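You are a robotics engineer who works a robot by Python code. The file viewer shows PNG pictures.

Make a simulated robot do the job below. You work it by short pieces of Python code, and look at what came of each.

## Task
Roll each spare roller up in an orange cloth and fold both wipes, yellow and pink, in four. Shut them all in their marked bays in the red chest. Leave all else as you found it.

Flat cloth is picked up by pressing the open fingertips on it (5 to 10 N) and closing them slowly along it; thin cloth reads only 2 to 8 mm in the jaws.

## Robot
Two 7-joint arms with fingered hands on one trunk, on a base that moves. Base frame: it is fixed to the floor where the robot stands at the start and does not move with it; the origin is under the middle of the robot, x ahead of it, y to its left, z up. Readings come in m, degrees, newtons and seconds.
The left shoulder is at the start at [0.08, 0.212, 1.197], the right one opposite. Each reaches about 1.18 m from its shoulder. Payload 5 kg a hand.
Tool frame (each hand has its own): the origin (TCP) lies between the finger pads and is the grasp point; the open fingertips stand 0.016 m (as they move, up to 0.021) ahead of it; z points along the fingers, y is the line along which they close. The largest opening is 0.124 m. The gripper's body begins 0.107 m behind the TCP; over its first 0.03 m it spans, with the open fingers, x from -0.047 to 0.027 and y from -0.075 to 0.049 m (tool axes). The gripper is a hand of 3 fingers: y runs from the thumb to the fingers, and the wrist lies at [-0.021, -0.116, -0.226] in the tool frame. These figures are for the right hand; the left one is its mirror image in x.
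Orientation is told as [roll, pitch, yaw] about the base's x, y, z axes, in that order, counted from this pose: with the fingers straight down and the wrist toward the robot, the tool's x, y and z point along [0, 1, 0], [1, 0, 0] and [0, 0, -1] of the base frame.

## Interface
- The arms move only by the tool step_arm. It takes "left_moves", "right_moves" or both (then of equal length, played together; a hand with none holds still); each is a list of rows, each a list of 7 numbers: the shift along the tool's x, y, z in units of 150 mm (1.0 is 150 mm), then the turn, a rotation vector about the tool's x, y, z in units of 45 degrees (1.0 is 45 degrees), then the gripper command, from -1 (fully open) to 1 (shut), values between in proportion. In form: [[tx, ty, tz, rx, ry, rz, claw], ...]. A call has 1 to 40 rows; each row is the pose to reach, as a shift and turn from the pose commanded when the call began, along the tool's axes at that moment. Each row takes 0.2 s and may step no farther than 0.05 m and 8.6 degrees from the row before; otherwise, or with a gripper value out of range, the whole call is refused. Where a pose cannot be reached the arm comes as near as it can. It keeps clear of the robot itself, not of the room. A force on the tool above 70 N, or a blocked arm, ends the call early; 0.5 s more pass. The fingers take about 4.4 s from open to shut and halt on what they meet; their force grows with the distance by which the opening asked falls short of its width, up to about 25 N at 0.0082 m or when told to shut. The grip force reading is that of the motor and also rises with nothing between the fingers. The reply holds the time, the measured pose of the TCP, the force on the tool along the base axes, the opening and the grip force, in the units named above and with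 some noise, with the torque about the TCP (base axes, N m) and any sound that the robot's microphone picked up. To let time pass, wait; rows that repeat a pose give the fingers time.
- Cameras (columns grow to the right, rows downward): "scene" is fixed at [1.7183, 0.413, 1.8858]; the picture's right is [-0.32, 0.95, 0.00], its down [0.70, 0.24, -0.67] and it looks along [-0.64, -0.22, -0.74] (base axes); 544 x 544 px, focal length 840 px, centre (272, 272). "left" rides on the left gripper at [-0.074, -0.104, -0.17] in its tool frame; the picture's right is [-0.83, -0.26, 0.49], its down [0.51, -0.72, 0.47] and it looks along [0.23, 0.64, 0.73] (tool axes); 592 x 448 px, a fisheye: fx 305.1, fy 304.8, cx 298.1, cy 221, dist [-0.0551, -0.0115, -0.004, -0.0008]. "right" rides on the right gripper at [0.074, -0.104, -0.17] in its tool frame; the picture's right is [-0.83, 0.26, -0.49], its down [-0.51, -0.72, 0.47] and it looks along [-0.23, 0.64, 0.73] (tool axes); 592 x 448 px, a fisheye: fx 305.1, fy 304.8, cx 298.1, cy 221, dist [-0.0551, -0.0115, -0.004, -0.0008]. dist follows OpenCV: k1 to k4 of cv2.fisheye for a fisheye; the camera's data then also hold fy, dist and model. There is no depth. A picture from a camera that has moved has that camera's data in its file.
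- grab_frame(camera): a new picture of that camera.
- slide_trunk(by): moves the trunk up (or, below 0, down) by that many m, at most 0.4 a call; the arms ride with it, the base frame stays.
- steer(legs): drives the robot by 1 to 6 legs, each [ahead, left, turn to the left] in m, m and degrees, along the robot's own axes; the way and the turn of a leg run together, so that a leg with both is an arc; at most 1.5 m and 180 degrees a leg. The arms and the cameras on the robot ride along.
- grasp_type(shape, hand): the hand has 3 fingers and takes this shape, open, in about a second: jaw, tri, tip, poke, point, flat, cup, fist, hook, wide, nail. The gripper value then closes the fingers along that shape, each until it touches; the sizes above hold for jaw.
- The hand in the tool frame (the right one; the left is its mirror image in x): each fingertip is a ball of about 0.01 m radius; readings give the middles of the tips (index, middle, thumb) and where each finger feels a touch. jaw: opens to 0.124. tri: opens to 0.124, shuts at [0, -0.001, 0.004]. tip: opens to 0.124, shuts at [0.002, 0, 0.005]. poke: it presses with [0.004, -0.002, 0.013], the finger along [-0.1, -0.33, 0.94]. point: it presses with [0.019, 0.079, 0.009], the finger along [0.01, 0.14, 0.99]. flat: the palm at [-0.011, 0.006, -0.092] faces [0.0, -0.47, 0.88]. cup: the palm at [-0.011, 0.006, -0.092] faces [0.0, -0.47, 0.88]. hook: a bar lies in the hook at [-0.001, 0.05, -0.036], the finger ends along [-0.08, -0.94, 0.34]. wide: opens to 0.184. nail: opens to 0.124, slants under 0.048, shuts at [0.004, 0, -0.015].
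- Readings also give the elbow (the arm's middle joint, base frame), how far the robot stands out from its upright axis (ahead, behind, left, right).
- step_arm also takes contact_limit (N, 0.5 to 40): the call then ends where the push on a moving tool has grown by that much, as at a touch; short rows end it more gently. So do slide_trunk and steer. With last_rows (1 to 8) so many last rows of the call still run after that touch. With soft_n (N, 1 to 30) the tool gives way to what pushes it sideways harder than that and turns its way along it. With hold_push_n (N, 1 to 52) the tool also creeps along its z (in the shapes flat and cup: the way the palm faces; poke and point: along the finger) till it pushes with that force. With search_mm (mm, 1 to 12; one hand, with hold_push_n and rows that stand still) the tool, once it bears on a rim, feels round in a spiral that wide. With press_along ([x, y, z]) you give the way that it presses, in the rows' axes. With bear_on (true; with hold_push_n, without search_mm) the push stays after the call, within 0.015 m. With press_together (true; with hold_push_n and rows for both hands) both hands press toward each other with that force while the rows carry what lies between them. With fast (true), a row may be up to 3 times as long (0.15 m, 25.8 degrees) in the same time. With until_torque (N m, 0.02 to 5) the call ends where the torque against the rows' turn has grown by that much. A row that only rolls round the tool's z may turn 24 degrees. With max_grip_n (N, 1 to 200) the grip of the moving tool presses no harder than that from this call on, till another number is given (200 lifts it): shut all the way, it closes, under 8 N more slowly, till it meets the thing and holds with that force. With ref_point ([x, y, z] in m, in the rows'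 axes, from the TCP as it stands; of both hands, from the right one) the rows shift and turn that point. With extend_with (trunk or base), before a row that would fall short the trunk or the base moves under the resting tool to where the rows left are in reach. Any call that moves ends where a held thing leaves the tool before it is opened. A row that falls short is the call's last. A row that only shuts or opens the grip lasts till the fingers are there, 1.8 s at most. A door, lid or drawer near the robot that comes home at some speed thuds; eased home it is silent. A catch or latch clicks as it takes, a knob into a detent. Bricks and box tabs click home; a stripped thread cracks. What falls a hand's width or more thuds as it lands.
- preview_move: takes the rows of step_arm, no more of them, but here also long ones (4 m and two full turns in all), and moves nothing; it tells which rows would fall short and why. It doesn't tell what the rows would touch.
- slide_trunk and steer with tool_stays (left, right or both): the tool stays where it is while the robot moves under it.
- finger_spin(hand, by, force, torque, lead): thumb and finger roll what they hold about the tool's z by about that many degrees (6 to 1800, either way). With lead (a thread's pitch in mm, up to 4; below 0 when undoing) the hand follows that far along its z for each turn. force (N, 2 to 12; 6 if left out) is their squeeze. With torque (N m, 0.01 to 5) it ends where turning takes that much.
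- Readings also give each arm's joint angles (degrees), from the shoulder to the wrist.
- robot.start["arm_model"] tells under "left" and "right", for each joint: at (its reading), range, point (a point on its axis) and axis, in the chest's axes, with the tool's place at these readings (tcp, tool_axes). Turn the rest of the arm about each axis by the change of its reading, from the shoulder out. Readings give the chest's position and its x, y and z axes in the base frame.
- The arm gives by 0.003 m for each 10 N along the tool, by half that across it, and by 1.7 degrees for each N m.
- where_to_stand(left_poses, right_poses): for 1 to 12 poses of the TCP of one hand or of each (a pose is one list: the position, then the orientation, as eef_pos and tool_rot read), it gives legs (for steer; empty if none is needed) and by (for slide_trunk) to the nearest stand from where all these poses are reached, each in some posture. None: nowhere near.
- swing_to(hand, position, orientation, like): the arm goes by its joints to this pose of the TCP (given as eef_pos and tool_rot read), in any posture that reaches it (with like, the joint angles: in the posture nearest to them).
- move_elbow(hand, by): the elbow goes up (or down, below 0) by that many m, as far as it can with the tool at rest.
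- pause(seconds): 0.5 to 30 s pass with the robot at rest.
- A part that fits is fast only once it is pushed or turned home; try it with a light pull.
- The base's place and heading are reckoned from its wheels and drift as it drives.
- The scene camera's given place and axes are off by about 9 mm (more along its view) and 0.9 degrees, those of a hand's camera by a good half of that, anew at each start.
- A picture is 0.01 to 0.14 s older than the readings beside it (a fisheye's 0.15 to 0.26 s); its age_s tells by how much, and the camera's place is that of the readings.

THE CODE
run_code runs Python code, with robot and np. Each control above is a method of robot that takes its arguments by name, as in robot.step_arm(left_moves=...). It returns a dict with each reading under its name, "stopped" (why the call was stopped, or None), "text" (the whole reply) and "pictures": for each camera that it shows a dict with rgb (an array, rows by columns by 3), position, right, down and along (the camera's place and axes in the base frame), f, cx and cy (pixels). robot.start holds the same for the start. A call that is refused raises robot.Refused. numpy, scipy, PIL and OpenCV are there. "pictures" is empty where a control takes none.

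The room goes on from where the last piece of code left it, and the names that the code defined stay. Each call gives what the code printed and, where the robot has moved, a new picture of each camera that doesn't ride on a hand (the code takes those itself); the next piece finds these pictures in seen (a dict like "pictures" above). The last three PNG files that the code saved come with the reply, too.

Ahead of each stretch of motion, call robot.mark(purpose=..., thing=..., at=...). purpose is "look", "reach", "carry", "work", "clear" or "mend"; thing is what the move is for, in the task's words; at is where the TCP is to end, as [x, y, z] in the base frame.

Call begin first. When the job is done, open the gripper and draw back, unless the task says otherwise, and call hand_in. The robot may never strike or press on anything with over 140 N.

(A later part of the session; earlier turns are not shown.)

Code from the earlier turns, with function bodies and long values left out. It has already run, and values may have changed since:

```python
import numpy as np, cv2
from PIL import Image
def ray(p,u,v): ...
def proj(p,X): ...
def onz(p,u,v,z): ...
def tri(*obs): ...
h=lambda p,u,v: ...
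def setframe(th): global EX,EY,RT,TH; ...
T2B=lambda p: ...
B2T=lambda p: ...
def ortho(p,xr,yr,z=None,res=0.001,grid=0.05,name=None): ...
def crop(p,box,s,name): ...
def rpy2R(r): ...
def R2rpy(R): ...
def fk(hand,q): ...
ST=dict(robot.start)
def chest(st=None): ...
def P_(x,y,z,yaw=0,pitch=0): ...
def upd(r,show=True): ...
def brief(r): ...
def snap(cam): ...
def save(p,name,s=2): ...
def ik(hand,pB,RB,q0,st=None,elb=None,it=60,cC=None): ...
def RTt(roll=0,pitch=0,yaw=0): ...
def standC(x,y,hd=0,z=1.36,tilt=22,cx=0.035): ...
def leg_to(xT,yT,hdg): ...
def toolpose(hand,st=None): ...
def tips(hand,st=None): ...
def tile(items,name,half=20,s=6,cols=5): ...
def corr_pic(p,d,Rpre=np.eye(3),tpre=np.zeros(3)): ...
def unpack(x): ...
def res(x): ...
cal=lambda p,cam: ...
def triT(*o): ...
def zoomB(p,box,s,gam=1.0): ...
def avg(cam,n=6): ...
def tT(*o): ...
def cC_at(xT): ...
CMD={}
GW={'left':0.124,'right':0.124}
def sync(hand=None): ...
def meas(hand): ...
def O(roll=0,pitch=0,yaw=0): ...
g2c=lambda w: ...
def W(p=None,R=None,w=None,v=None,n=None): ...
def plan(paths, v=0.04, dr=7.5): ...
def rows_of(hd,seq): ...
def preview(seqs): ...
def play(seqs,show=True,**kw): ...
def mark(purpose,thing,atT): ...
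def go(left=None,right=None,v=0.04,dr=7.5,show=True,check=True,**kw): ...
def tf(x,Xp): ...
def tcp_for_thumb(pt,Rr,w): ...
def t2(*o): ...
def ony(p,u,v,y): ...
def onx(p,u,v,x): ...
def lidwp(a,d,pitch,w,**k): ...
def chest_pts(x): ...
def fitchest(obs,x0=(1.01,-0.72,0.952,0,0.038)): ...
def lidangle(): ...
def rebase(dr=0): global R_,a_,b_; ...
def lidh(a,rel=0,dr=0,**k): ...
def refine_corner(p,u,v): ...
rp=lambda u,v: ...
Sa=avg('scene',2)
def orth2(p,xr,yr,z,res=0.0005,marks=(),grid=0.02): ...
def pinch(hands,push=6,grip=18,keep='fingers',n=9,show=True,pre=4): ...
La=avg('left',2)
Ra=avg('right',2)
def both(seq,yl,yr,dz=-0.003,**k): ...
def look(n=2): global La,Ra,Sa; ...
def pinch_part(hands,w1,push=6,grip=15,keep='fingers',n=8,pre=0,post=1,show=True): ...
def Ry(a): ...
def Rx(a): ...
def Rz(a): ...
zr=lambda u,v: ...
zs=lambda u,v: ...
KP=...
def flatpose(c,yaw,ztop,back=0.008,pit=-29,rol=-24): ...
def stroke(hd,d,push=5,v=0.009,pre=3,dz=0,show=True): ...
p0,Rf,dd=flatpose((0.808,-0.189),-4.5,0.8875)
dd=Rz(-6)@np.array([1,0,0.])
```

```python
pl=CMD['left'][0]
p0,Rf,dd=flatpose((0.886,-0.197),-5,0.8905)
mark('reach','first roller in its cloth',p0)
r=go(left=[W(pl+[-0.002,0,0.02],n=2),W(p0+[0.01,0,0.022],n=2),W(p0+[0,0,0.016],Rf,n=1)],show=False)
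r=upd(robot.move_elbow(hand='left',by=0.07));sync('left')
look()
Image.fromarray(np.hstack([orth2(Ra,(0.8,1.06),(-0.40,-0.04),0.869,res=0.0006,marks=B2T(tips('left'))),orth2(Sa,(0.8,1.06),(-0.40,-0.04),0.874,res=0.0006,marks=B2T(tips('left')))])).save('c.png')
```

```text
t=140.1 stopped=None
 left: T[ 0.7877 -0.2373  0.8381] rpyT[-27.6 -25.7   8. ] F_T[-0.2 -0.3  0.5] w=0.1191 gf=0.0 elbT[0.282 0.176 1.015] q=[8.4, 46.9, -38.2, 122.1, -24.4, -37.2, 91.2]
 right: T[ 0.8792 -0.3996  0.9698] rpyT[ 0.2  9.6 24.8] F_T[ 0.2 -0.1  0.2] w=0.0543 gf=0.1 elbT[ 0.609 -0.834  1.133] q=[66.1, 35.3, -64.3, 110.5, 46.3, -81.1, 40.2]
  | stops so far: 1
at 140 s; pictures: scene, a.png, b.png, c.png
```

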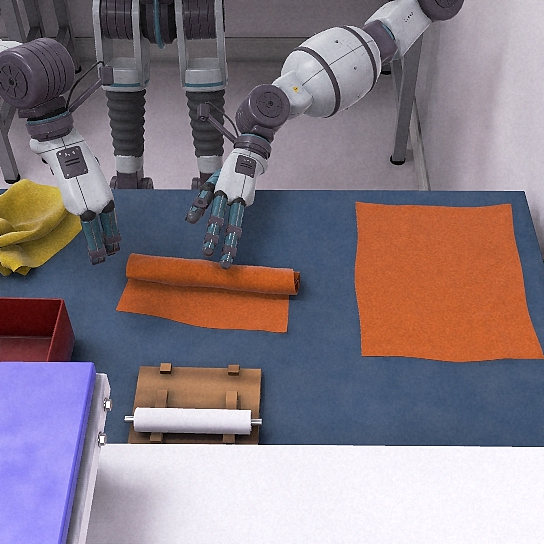

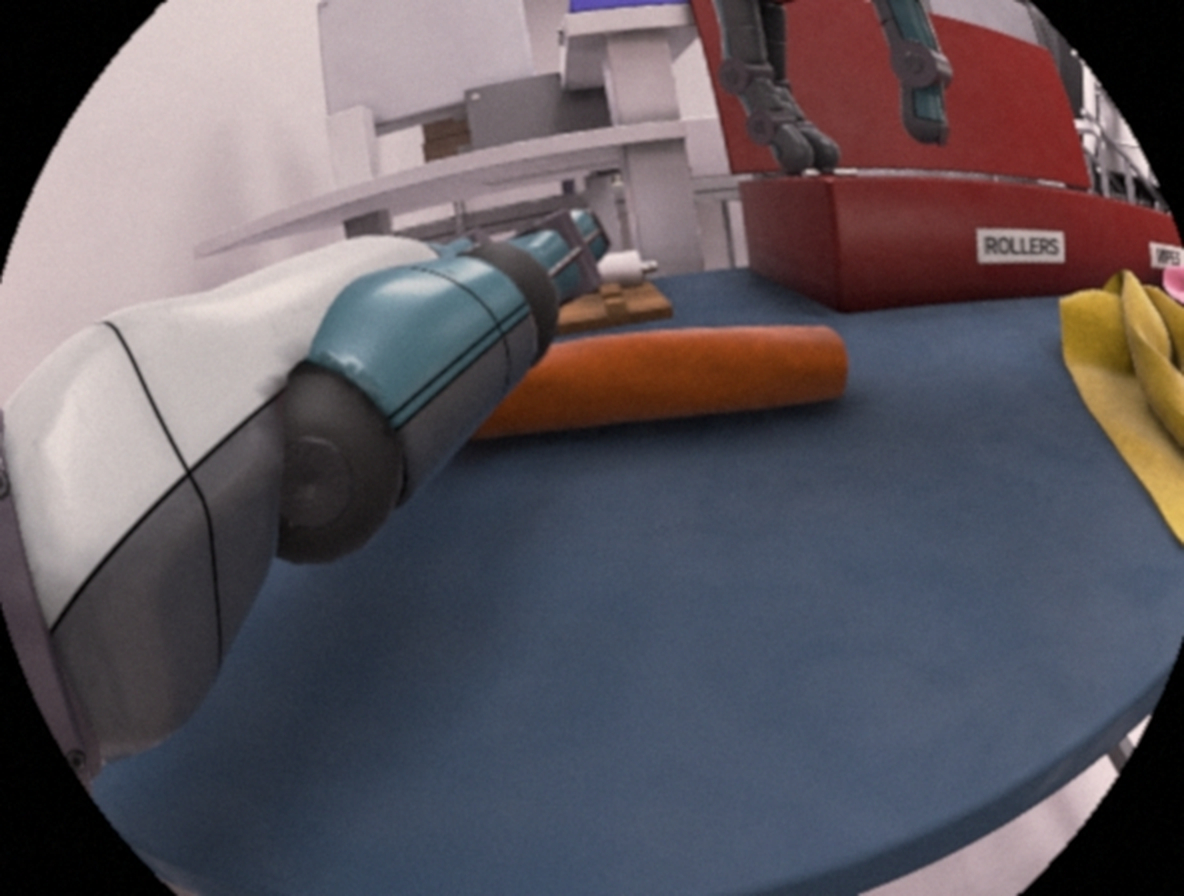

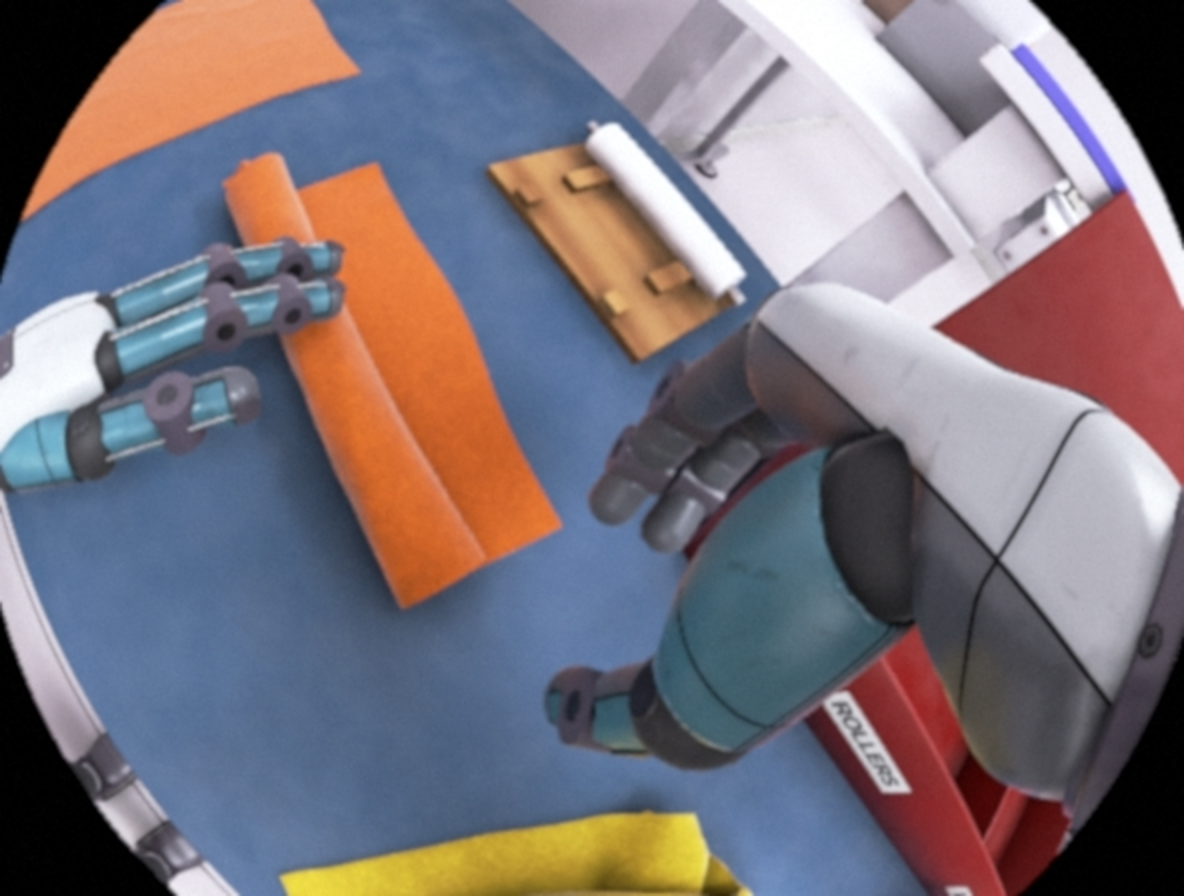

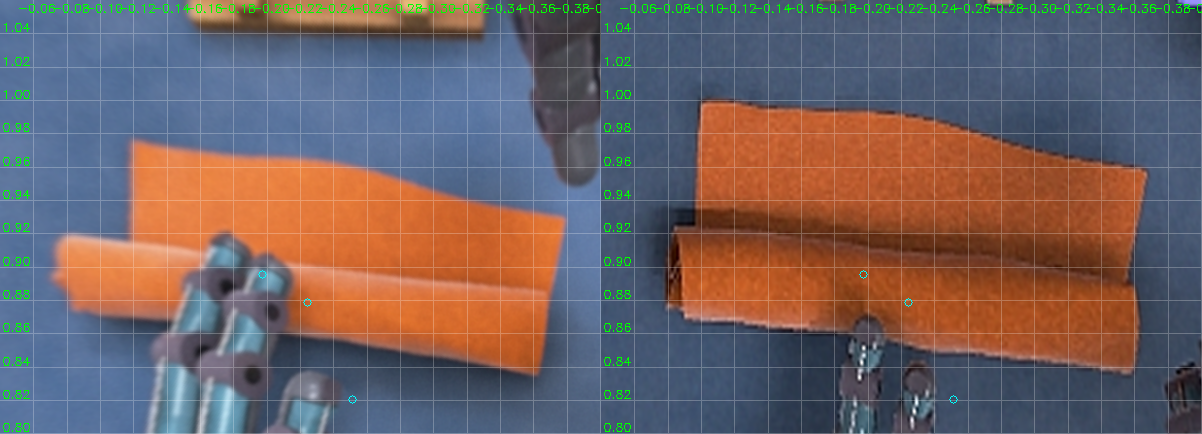

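```python
p0,Rf,dd=flatpose((0.883,-0.198),-6.5,0.890,back=0.006)
mark('work','first roller in its cloth',p0+dd*0.185)
r=go(left=[W(p0+[0,0,0.004],Rf,n=2)],show=False)
r=stroke('left',dd*0.188,pre=3,dz=-0.011)
print(B2T(tips('left')))
look();Image.fromarray(zoomB(Sa,(100,240,310,380),5)).save('c.png')
```

```text
t=146.4 stopped=None
 left: T[ 0.9685 -0.2563  0.8126] rpyT[-26.6 -26.4   6. ] F_T[ 0.5 -0.7  4.3] w=0.1191 gf=0.0 elbT[0.422 0.113 0.991] q=[30.2, 37.6, -44.9, 99.0, -11.3, -29.5, 81.7]
 right: T[ 0.8793 -0.3996  0.9699] rpyT[ 0.2  9.5 24.7] F_T[0.  0.1 0. ] w=0.0543 gf=0.1 elbT[ 0.609 -0.834  1.132] q=[66.3, 35.3, -64.2, 110.7, 46.4, -81.3, 40.2]
  | left joints allow a turn about the tool's z of: [310.0, -170.0]
  | stops so far: 1
   left meas-cmd mm [0. 0. 0.] deg 0.0 rows 24
[[ 1.0586 -0.2475  0.8954]
 [ 1.0757 -0.2207  0.883 ]
 [ 0.9996 -0.2727  0.9101]]
at 146 s; pictures: scene, a.png, b.png, c.png
```

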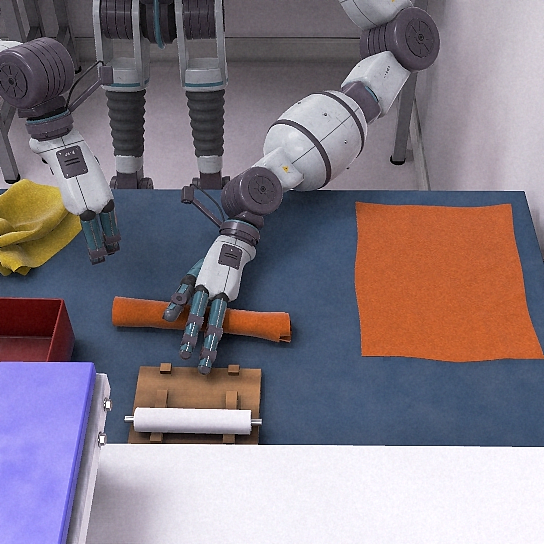

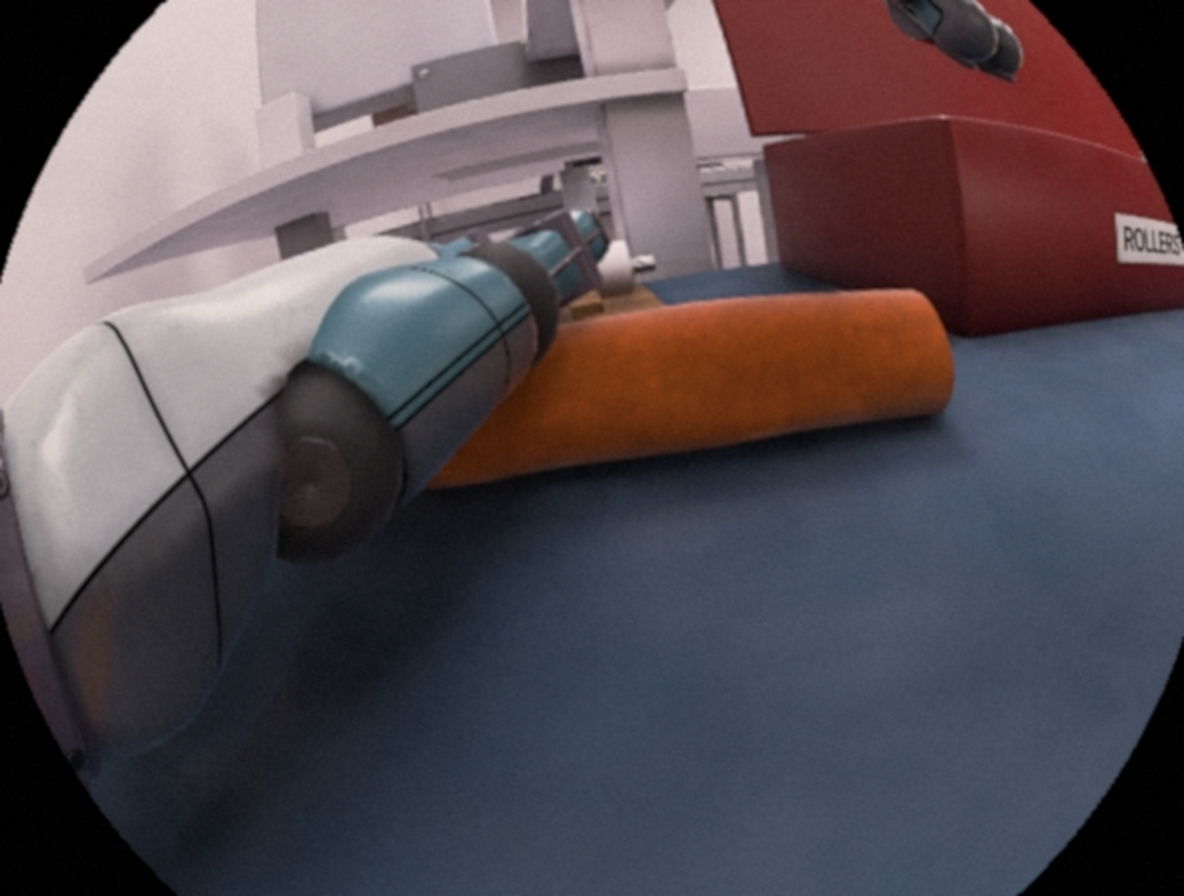

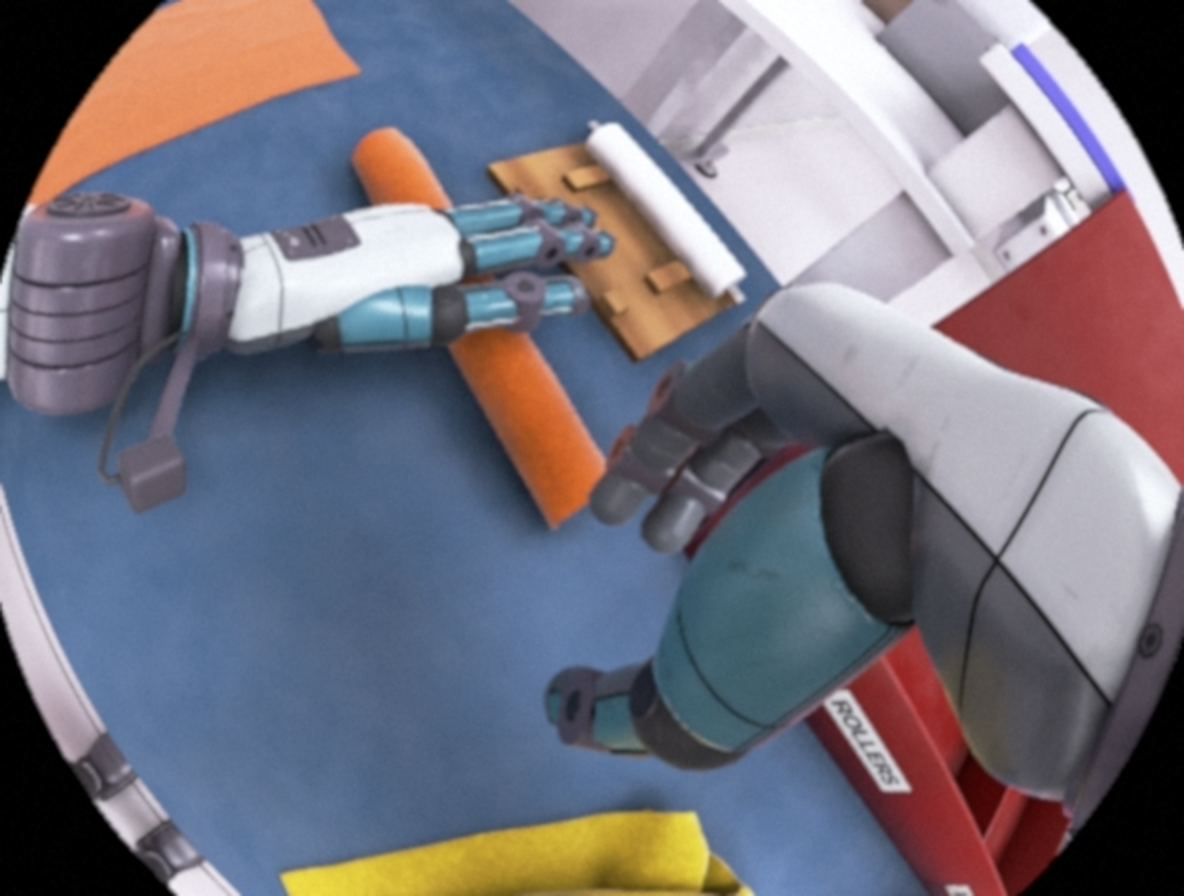

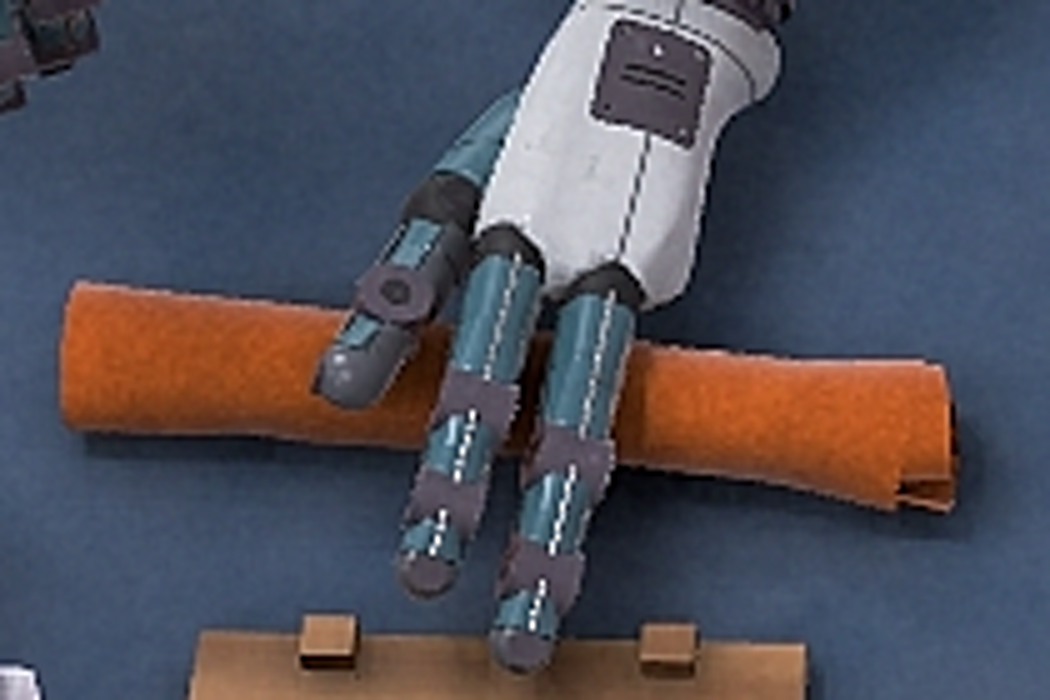

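```python
pl=CMD['left'][0]
mark('reach','first rolled roller',(0.975,-0.205,0.873))
Rg=Rz(-6)@O(0,-12,0)
r=go(left=[W(pl+[-0.004,0,0.03],n=2),W((0.96,-0.14,0.92),Rz(-5)@Rx(-12)@O(0,-18,0)),W((0.98,0.0,1.0),O(0,-3,-8)),W((0.99,0.03,1.01),O(0,0,-8),n=1.5)],
     right=[W(n=2),W((0.90,-0.39,0.975),O(0,5,18)),W((0.955,-0.27,0.96),Rz(-2)@O(0,-8,0),0.06),W((0.968,-0.215,0.935),Rg,n=2)])
r=upd(robot.grasp_type(shape='jaw',hand='left'));GW['left']=0.124;sync()
look()
Image.fromarray(np.hstack([orth2(Ra,(0.88,1.06),(-0.40,-0.04),0.868,res=0.0006,marks=B2T(tips('right'))),orth2(Sa,(0.88,1.06),(-0.40,-0.04),0.873,res=0.0006,marks=B2T(tips('right')))])).save('c.png')
```

```text
t=150.0 stopped=None
 left: T[0.9897 0.0309 1.0066] rpyT[-0.5  0.2 -8.2] F_T[ 0.  -0.3  0. ] w=0.1191 gf=0.0 elbT[0.478 0.259 1.241] q=[67.7, 64.4, -60.4, 97.5, 60.9, -55.9, 26.3]
 right: T[ 0.9683 -0.215   0.9348] rpyT[  0.4 -12.2  -6.2] F_T[ 0.  -0.5 -0.4] w=0.0591 gf=0.0 elbT[ 0.654 -0.633  1.076] q=[64.3, 9.9, -72.3, 93.0, 4.8, -88.5, 76.0]
  | left joints allow a turn about the tool's z of: [180.0, -150.0]
  | right joints allow a turn about the tool's z of: [50.0, -240.0]
  | stops so far: 1
   left meas-cmd mm [-0.3  0.9 -3.4] deg 0.6 rows 12
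   right meas-cmd mm [ 0.3 -0.  -0.2] deg 0.5 rows 12
t=150.9 stopped=None
 left: T[0.9897 0.0312 1.0064] rpyT[-0.5  0.2 -8.2] F_T[-0.3  0.1  0. ] w=0.1179 gf=0.0 elbT[0.478 0.259 1.241] q=[67.7, 64.5, -60.4, 97.5, 60.9, -55.9, 26.3]
 right: T[ 0.9683 -0.2147  0.9349] rpyT[  0.4 -12.2  -6.2] F_T[-0.  -0.4 -0.4] w=0.0591 gf=0.0 elbT[ 0.654 -0.633  1.076] q=[64.3, 9.9, -72.3, 93.0, 4.8, -88.5, 76.0]
  | stops so far: 1
at 152 s; pictures: scene, a.png, b.png, c.png
```

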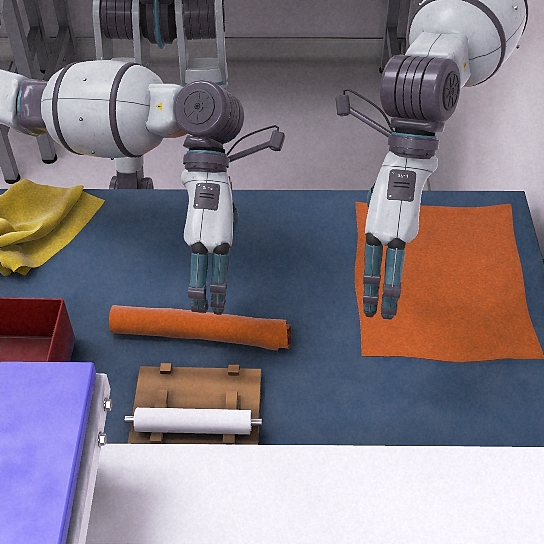

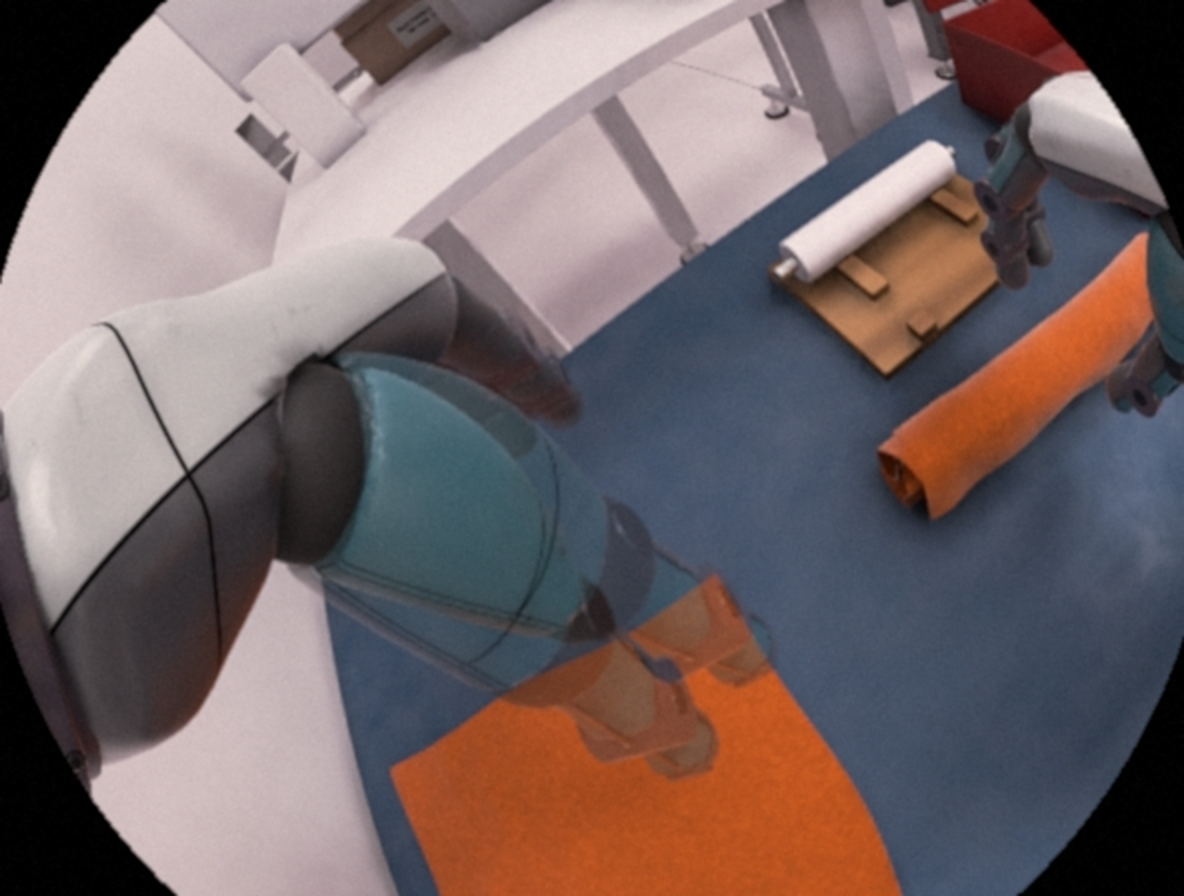

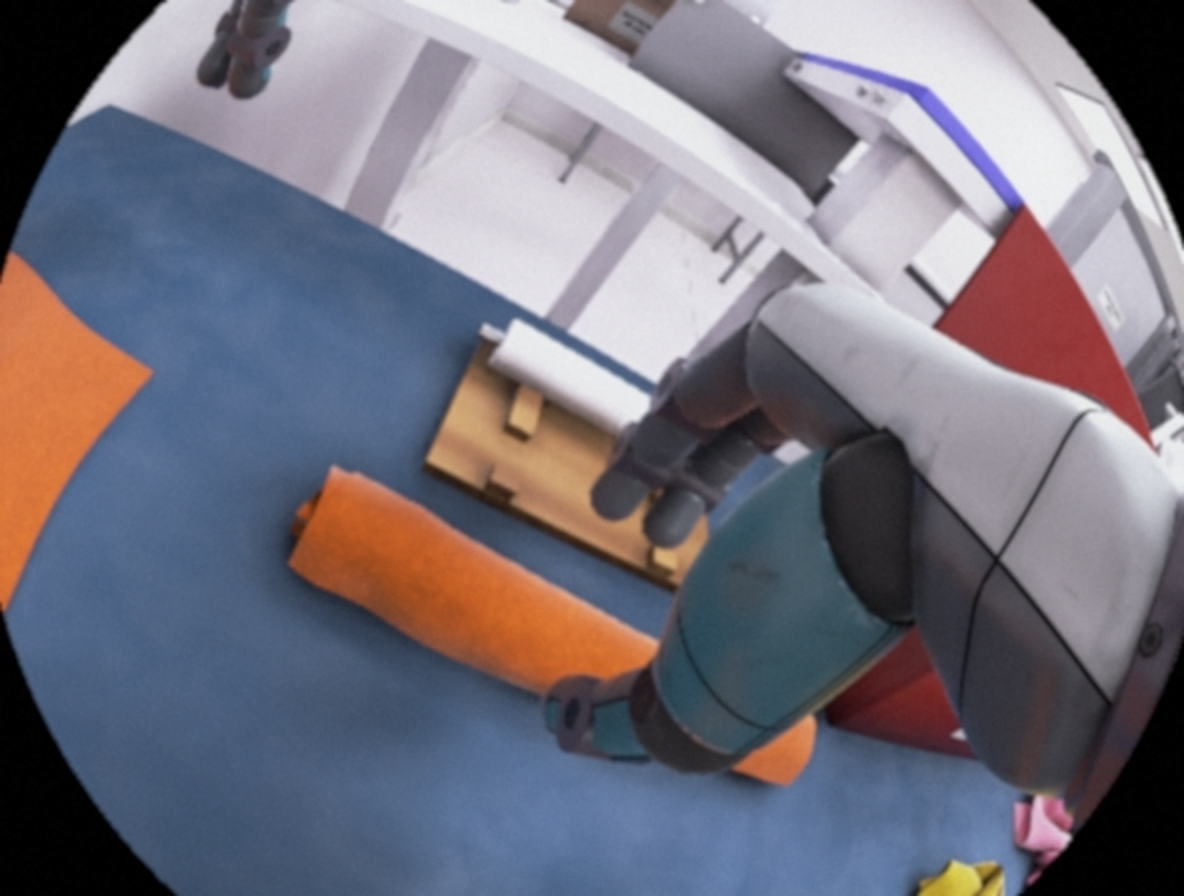

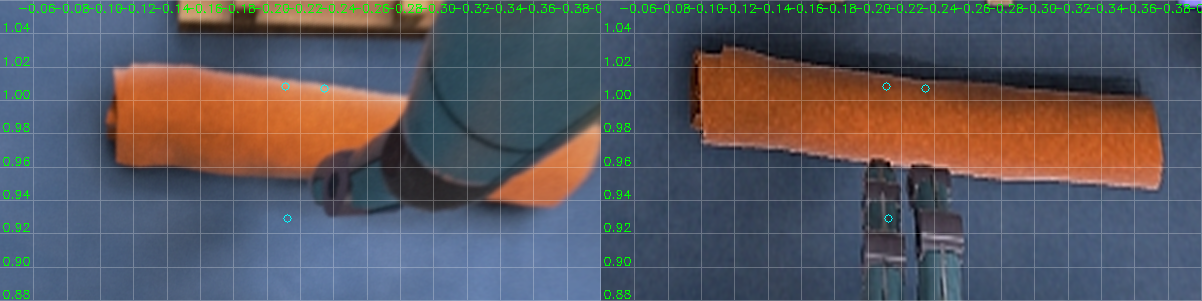

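```python
cg=np.array([0.981,-0.205,0.873])
r=go(right=[W(cg+[0,0,0.035],Rg,n=2),W(cg,n=2.5),W(w=0.028,n=1),W(w=0.0,n=1),W(n=2)],max_grip_n=15)
print(ST['right_fingertips'])
if 0.028<ST['right_grip_width']<0.05 and not r['stopped']:
    mark('carry','first rolled roller',(1.13,-0.593,0.88))
    r=go(right=[W(cg+[0,0,0.025],n=2),W((0.985,-0.235,0.975),Rz(-3)@O(0,-8,0),n=3)])
look()
```

```text
t=157.2 stopped=None
 left: T[0.9897 0.031  1.0063] rpyT[-0.5  0.2 -8.2] F_T[-0.2 -0.3  0.4] w=0.1179 gf=0.0 elbT[0.478 0.259 1.241] q=[67.7, 64.5, -60.3, 97.6, 60.9, -55.9, 26.3]
 right: T[ 0.9812 -0.2054  0.8732] rpyT[ -0.2 -12.2  -6. ] F_T[ 1.2 -0.3  1.9] w=0.0324 gf=15.5 elbT[ 0.644 -0.615  1.059] q=[62.2, 7.9, -74.3, 85.7, 2.0, -82.6, 77.5]
  | left_mean force: [0.17, -0.34, 0.36]
  | right_mean force: [1.2, -0.05, 1.71]
  | right joints allow a turn about the tool's z of: [90.0, -230.0]
  | stops so far: 1
   right meas-cmd mm [ 0.2 -0.4  0.2] deg 0.3 rows 9
[[0.0098, 0.0269, 0.0045], [-0.0156, 0.0266, 0.0048], [0.0002, -0.0283, 0.0039]]
t=159.7 stopped=None
 left: T[0.99   0.0312 1.0063] rpyT[-0.5  0.2 -8.1] F_T[ 0.1 -0.4  0.4] w=0.1179 gf=0.1 elbT[0.478 0.259 1.241] q=[67.7, 64.5, -60.3, 97.6, 60.9, -55.9, 26.3]
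 right: T[ 0.9851 -0.236   0.9754] rpyT[ 0.  -8.2 -3.1] F_T[-0.3  0.2 -3.1] w=0.0222 gf=14.7 elbT[ 0.668 -0.651  1.101] q=[67.6, 12.0, -68.6, 94.0, 13.2, -88.5, 69.6]
  | right_touch: [[0.0099, 0.0168, 0.0067], -, -]
  | right joints allow a turn about the tool's z of: [50.0, -230.0]
  | stops so far: 1
   right meas-cmd mm [ 0.1 -1.   0.4] deg 0.2 rows 5
at 161 s; pictures: scene, a.png, b.png
```

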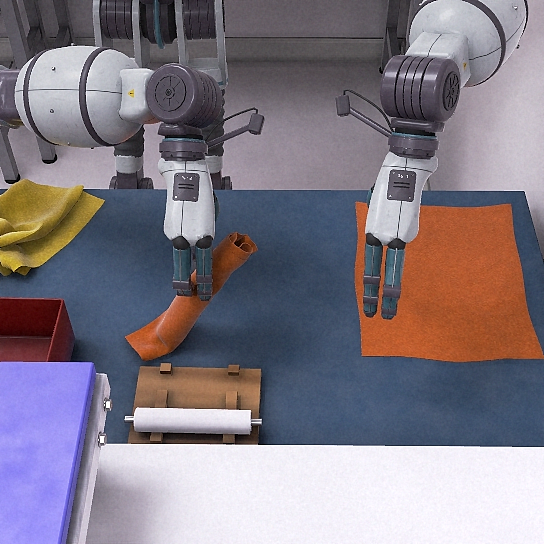

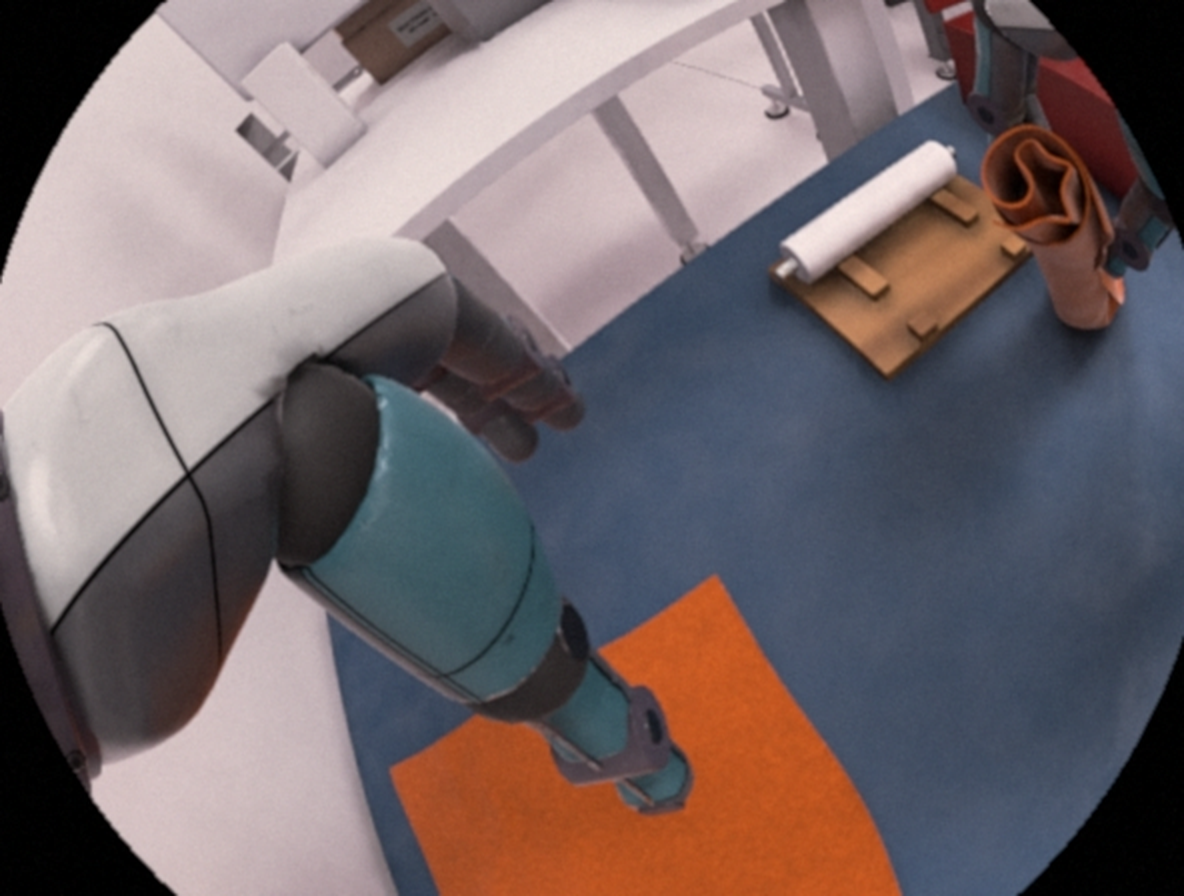

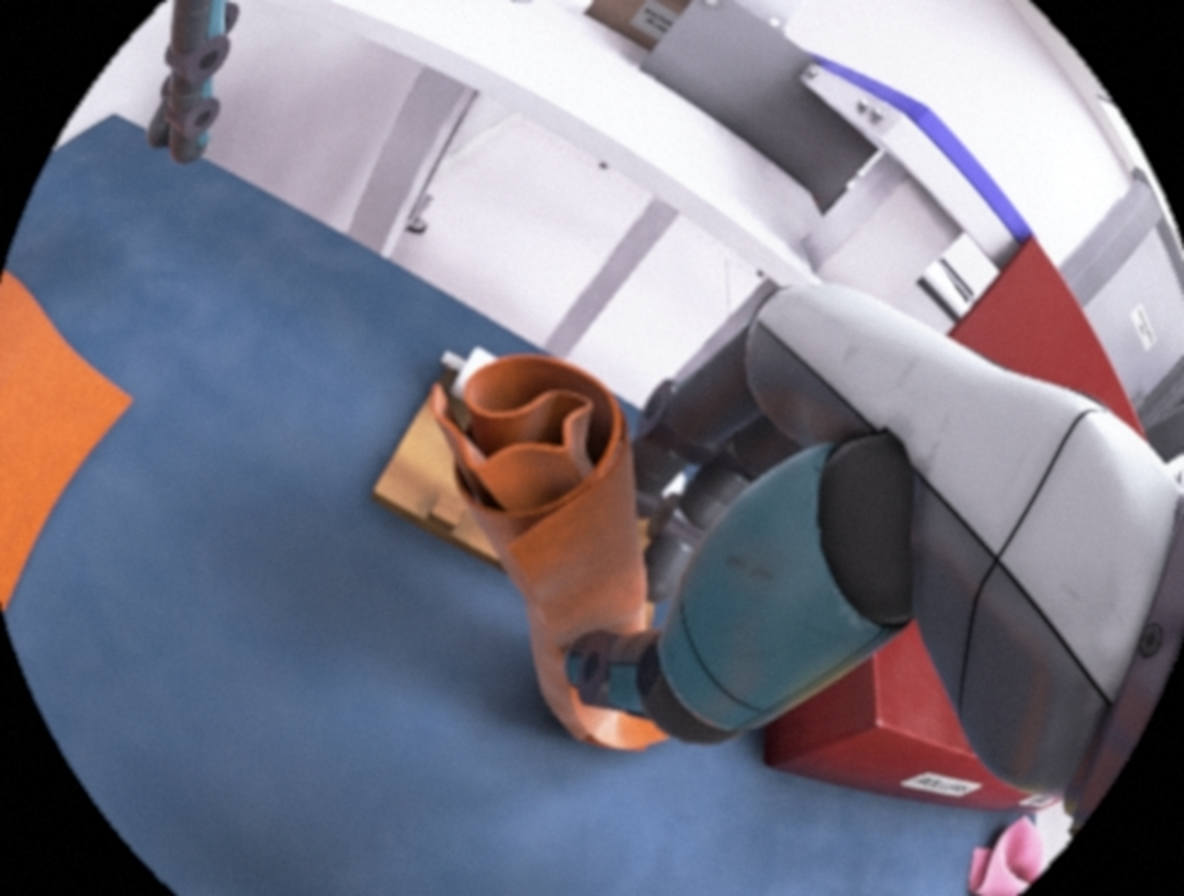

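```python
Image.fromarray(zoomB(Sa,(110,215,280,375),6,.8)).save('c.png')
print('top end',tT((Sa,242,241),(Ra,545/2,430/2),(La,1035/2,180/2)))
print('low end',tT((Sa,136,348),(La,1095/2,310/2)))
print(ST['right_wrist_torque'],B2T(ST['right_wrist_torque']),ST['right_fingertips'])
Image.fromarray(np.hstack([zoomB(La,(470,40,592,180),5,.7),zoomB(Ra,(200,160,360,390),3,.7)[:700].repeat(1,0) if False else cv2.resize(zoomB(Ra,(200,160,360,390),3,.7),(487,700))])).save('a.png')
```

```text
top end (array([ 0.9675, -0.1706,  1.0416]), [0.0074, 0.0091, 0.0032])
low end (array([ 0.9999, -0.3309,  0.8233]), [0.007, 0.007])
[0.02, 0.02, 0.0] [0.0249 0.0134 0.    ] [[0.0087, 0.0264, 0.0064], [-0.0166, 0.0161, 0.003], [-0.0029, -0.024, 0.0026]]
at 161 s; pictures: c.png, a.png
```

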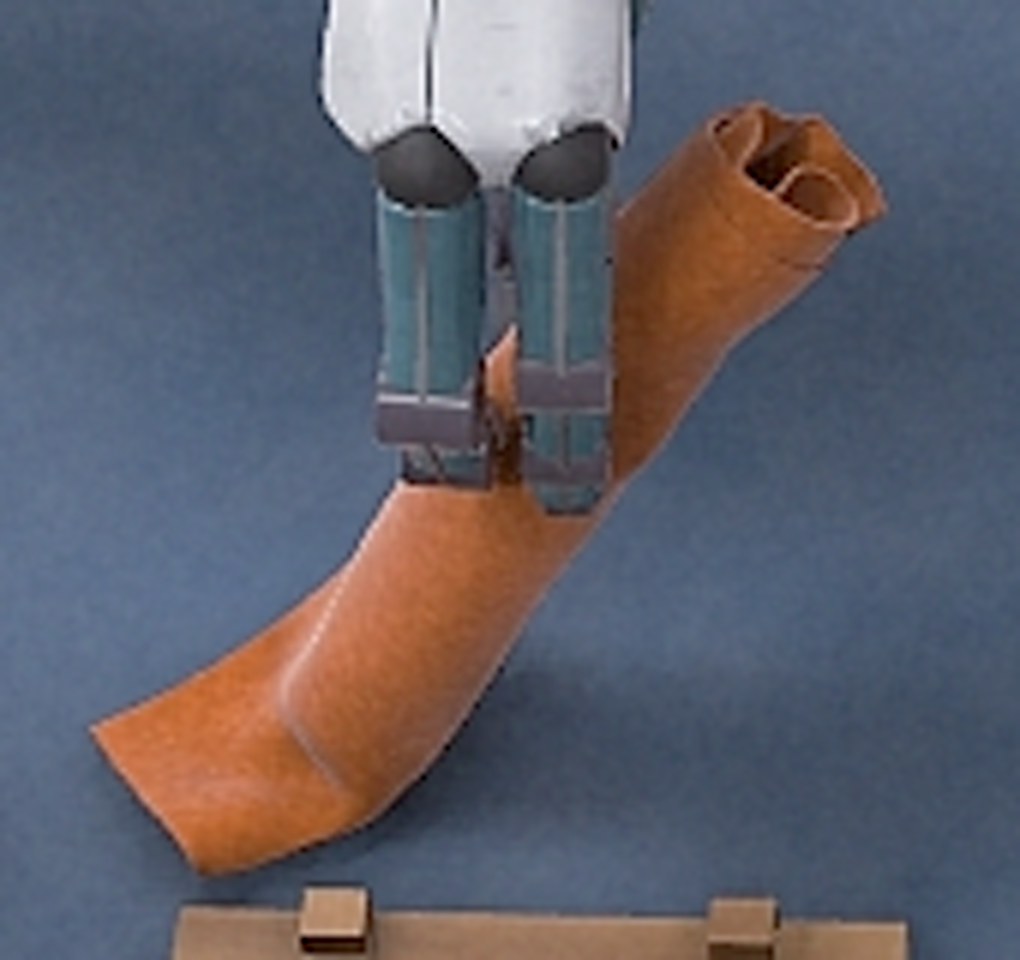

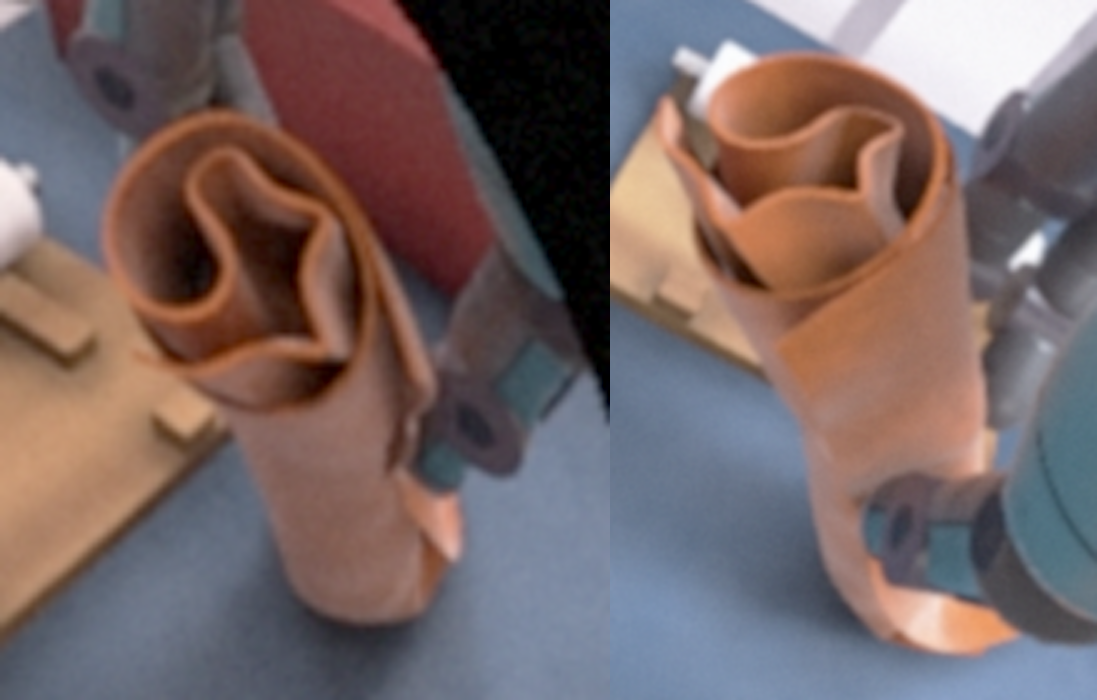

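```python
lo=onx(Sa,162.5,338,0.995);lo2=onx(Sa,162.5,338,0.985);gp=B2T(tips('right'))[[0,2]].mean(0);print(lo,lo2,gp,np.linalg.norm(lo-gp))
print(onx(Sa,243,241,0.975),onx(Sa,134,348,0.99))
print(tT((Sa,162.5,338),(La,470+355/5,40+560/5)))
```

```text
[ 0.995  -0.292   0.8509] [ 0.985  -0.2944  0.8376] [ 0.9871 -0.2332  0.9711] 0.13405962679408215
[ 0.975  -0.1613  1.0497] [ 0.99   -0.3414  0.8173]
(array([ 1.0001, -0.2904,  0.8571]), [0.0006, 0.0006])
at 161 s; pictures: none, as the robot has not moved
```

```python
Pv=np.array([0.995,-0.291,0.864]);pr,Rr=CMD['right'];rad=np.hypot(*(gp-Pv)[1:]);off=pr-gp;print(rad,off)
ws=[W(Pv+[-0.008-0.003*i/4,rad*np.cos(np.radians(a)),rad*np.sin(np.radians(a))]+off,n=2) for i,a in enumerate((52,40,28,16,7))]
mark('mend','first rolled roller',ws[-1]['p'])
r=go(right=ws)
look();Image.fromarray(zoomB(Sa,(100,240,320,380),5)).save('c.png')
print(ST['right_fingertips'])
```

```text
0.12171152303980987 [-0.0021 -0.0018  0.0039]
t=163.1 stopped=stopped in row 8 (right hand): the held thing left the tool; the commanded pose is now the measured one
 left: T[0.99   0.0312 1.0058] rpyT[-0.5  0.2 -8.1] F_T[ 0.2 -0.1  0.7] w=0.1179 gf=0.1 elbT[0.478 0.259 1.241] q=[67.7, 64.5, -60.3, 97.6, 60.9, -55.9, 26.3]
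 right: T[ 0.9829 -0.1803  0.9103] rpyT[-0.2 -8.1 -3.2] F_T[ 0.2 -0.4 -0.1] w=0.0066 gf=0.1 elbT[ 0.659 -0.598  1.079] q=[65.1, 5.7, -72.0, 85.0, 8.7, -84.1, 72.5]
  | right joints allow a turn about the tool's z of: [70.0, -170.0]
  | stops so far: 1
  | stopped in row 8 (right hand): the held thing left the tool; the commanded pose is now the measured one
   right meas-cmd mm [0. 0. 0.] deg 0.0 rows 10
[[0.0077, 0.0119, 0.0051], [-0.0158, 0.0135, 0.0051], [-0.0007, -0.0149, 0.0033]]
at 164 s; pictures: scene, a.png, b.png, c.png
```

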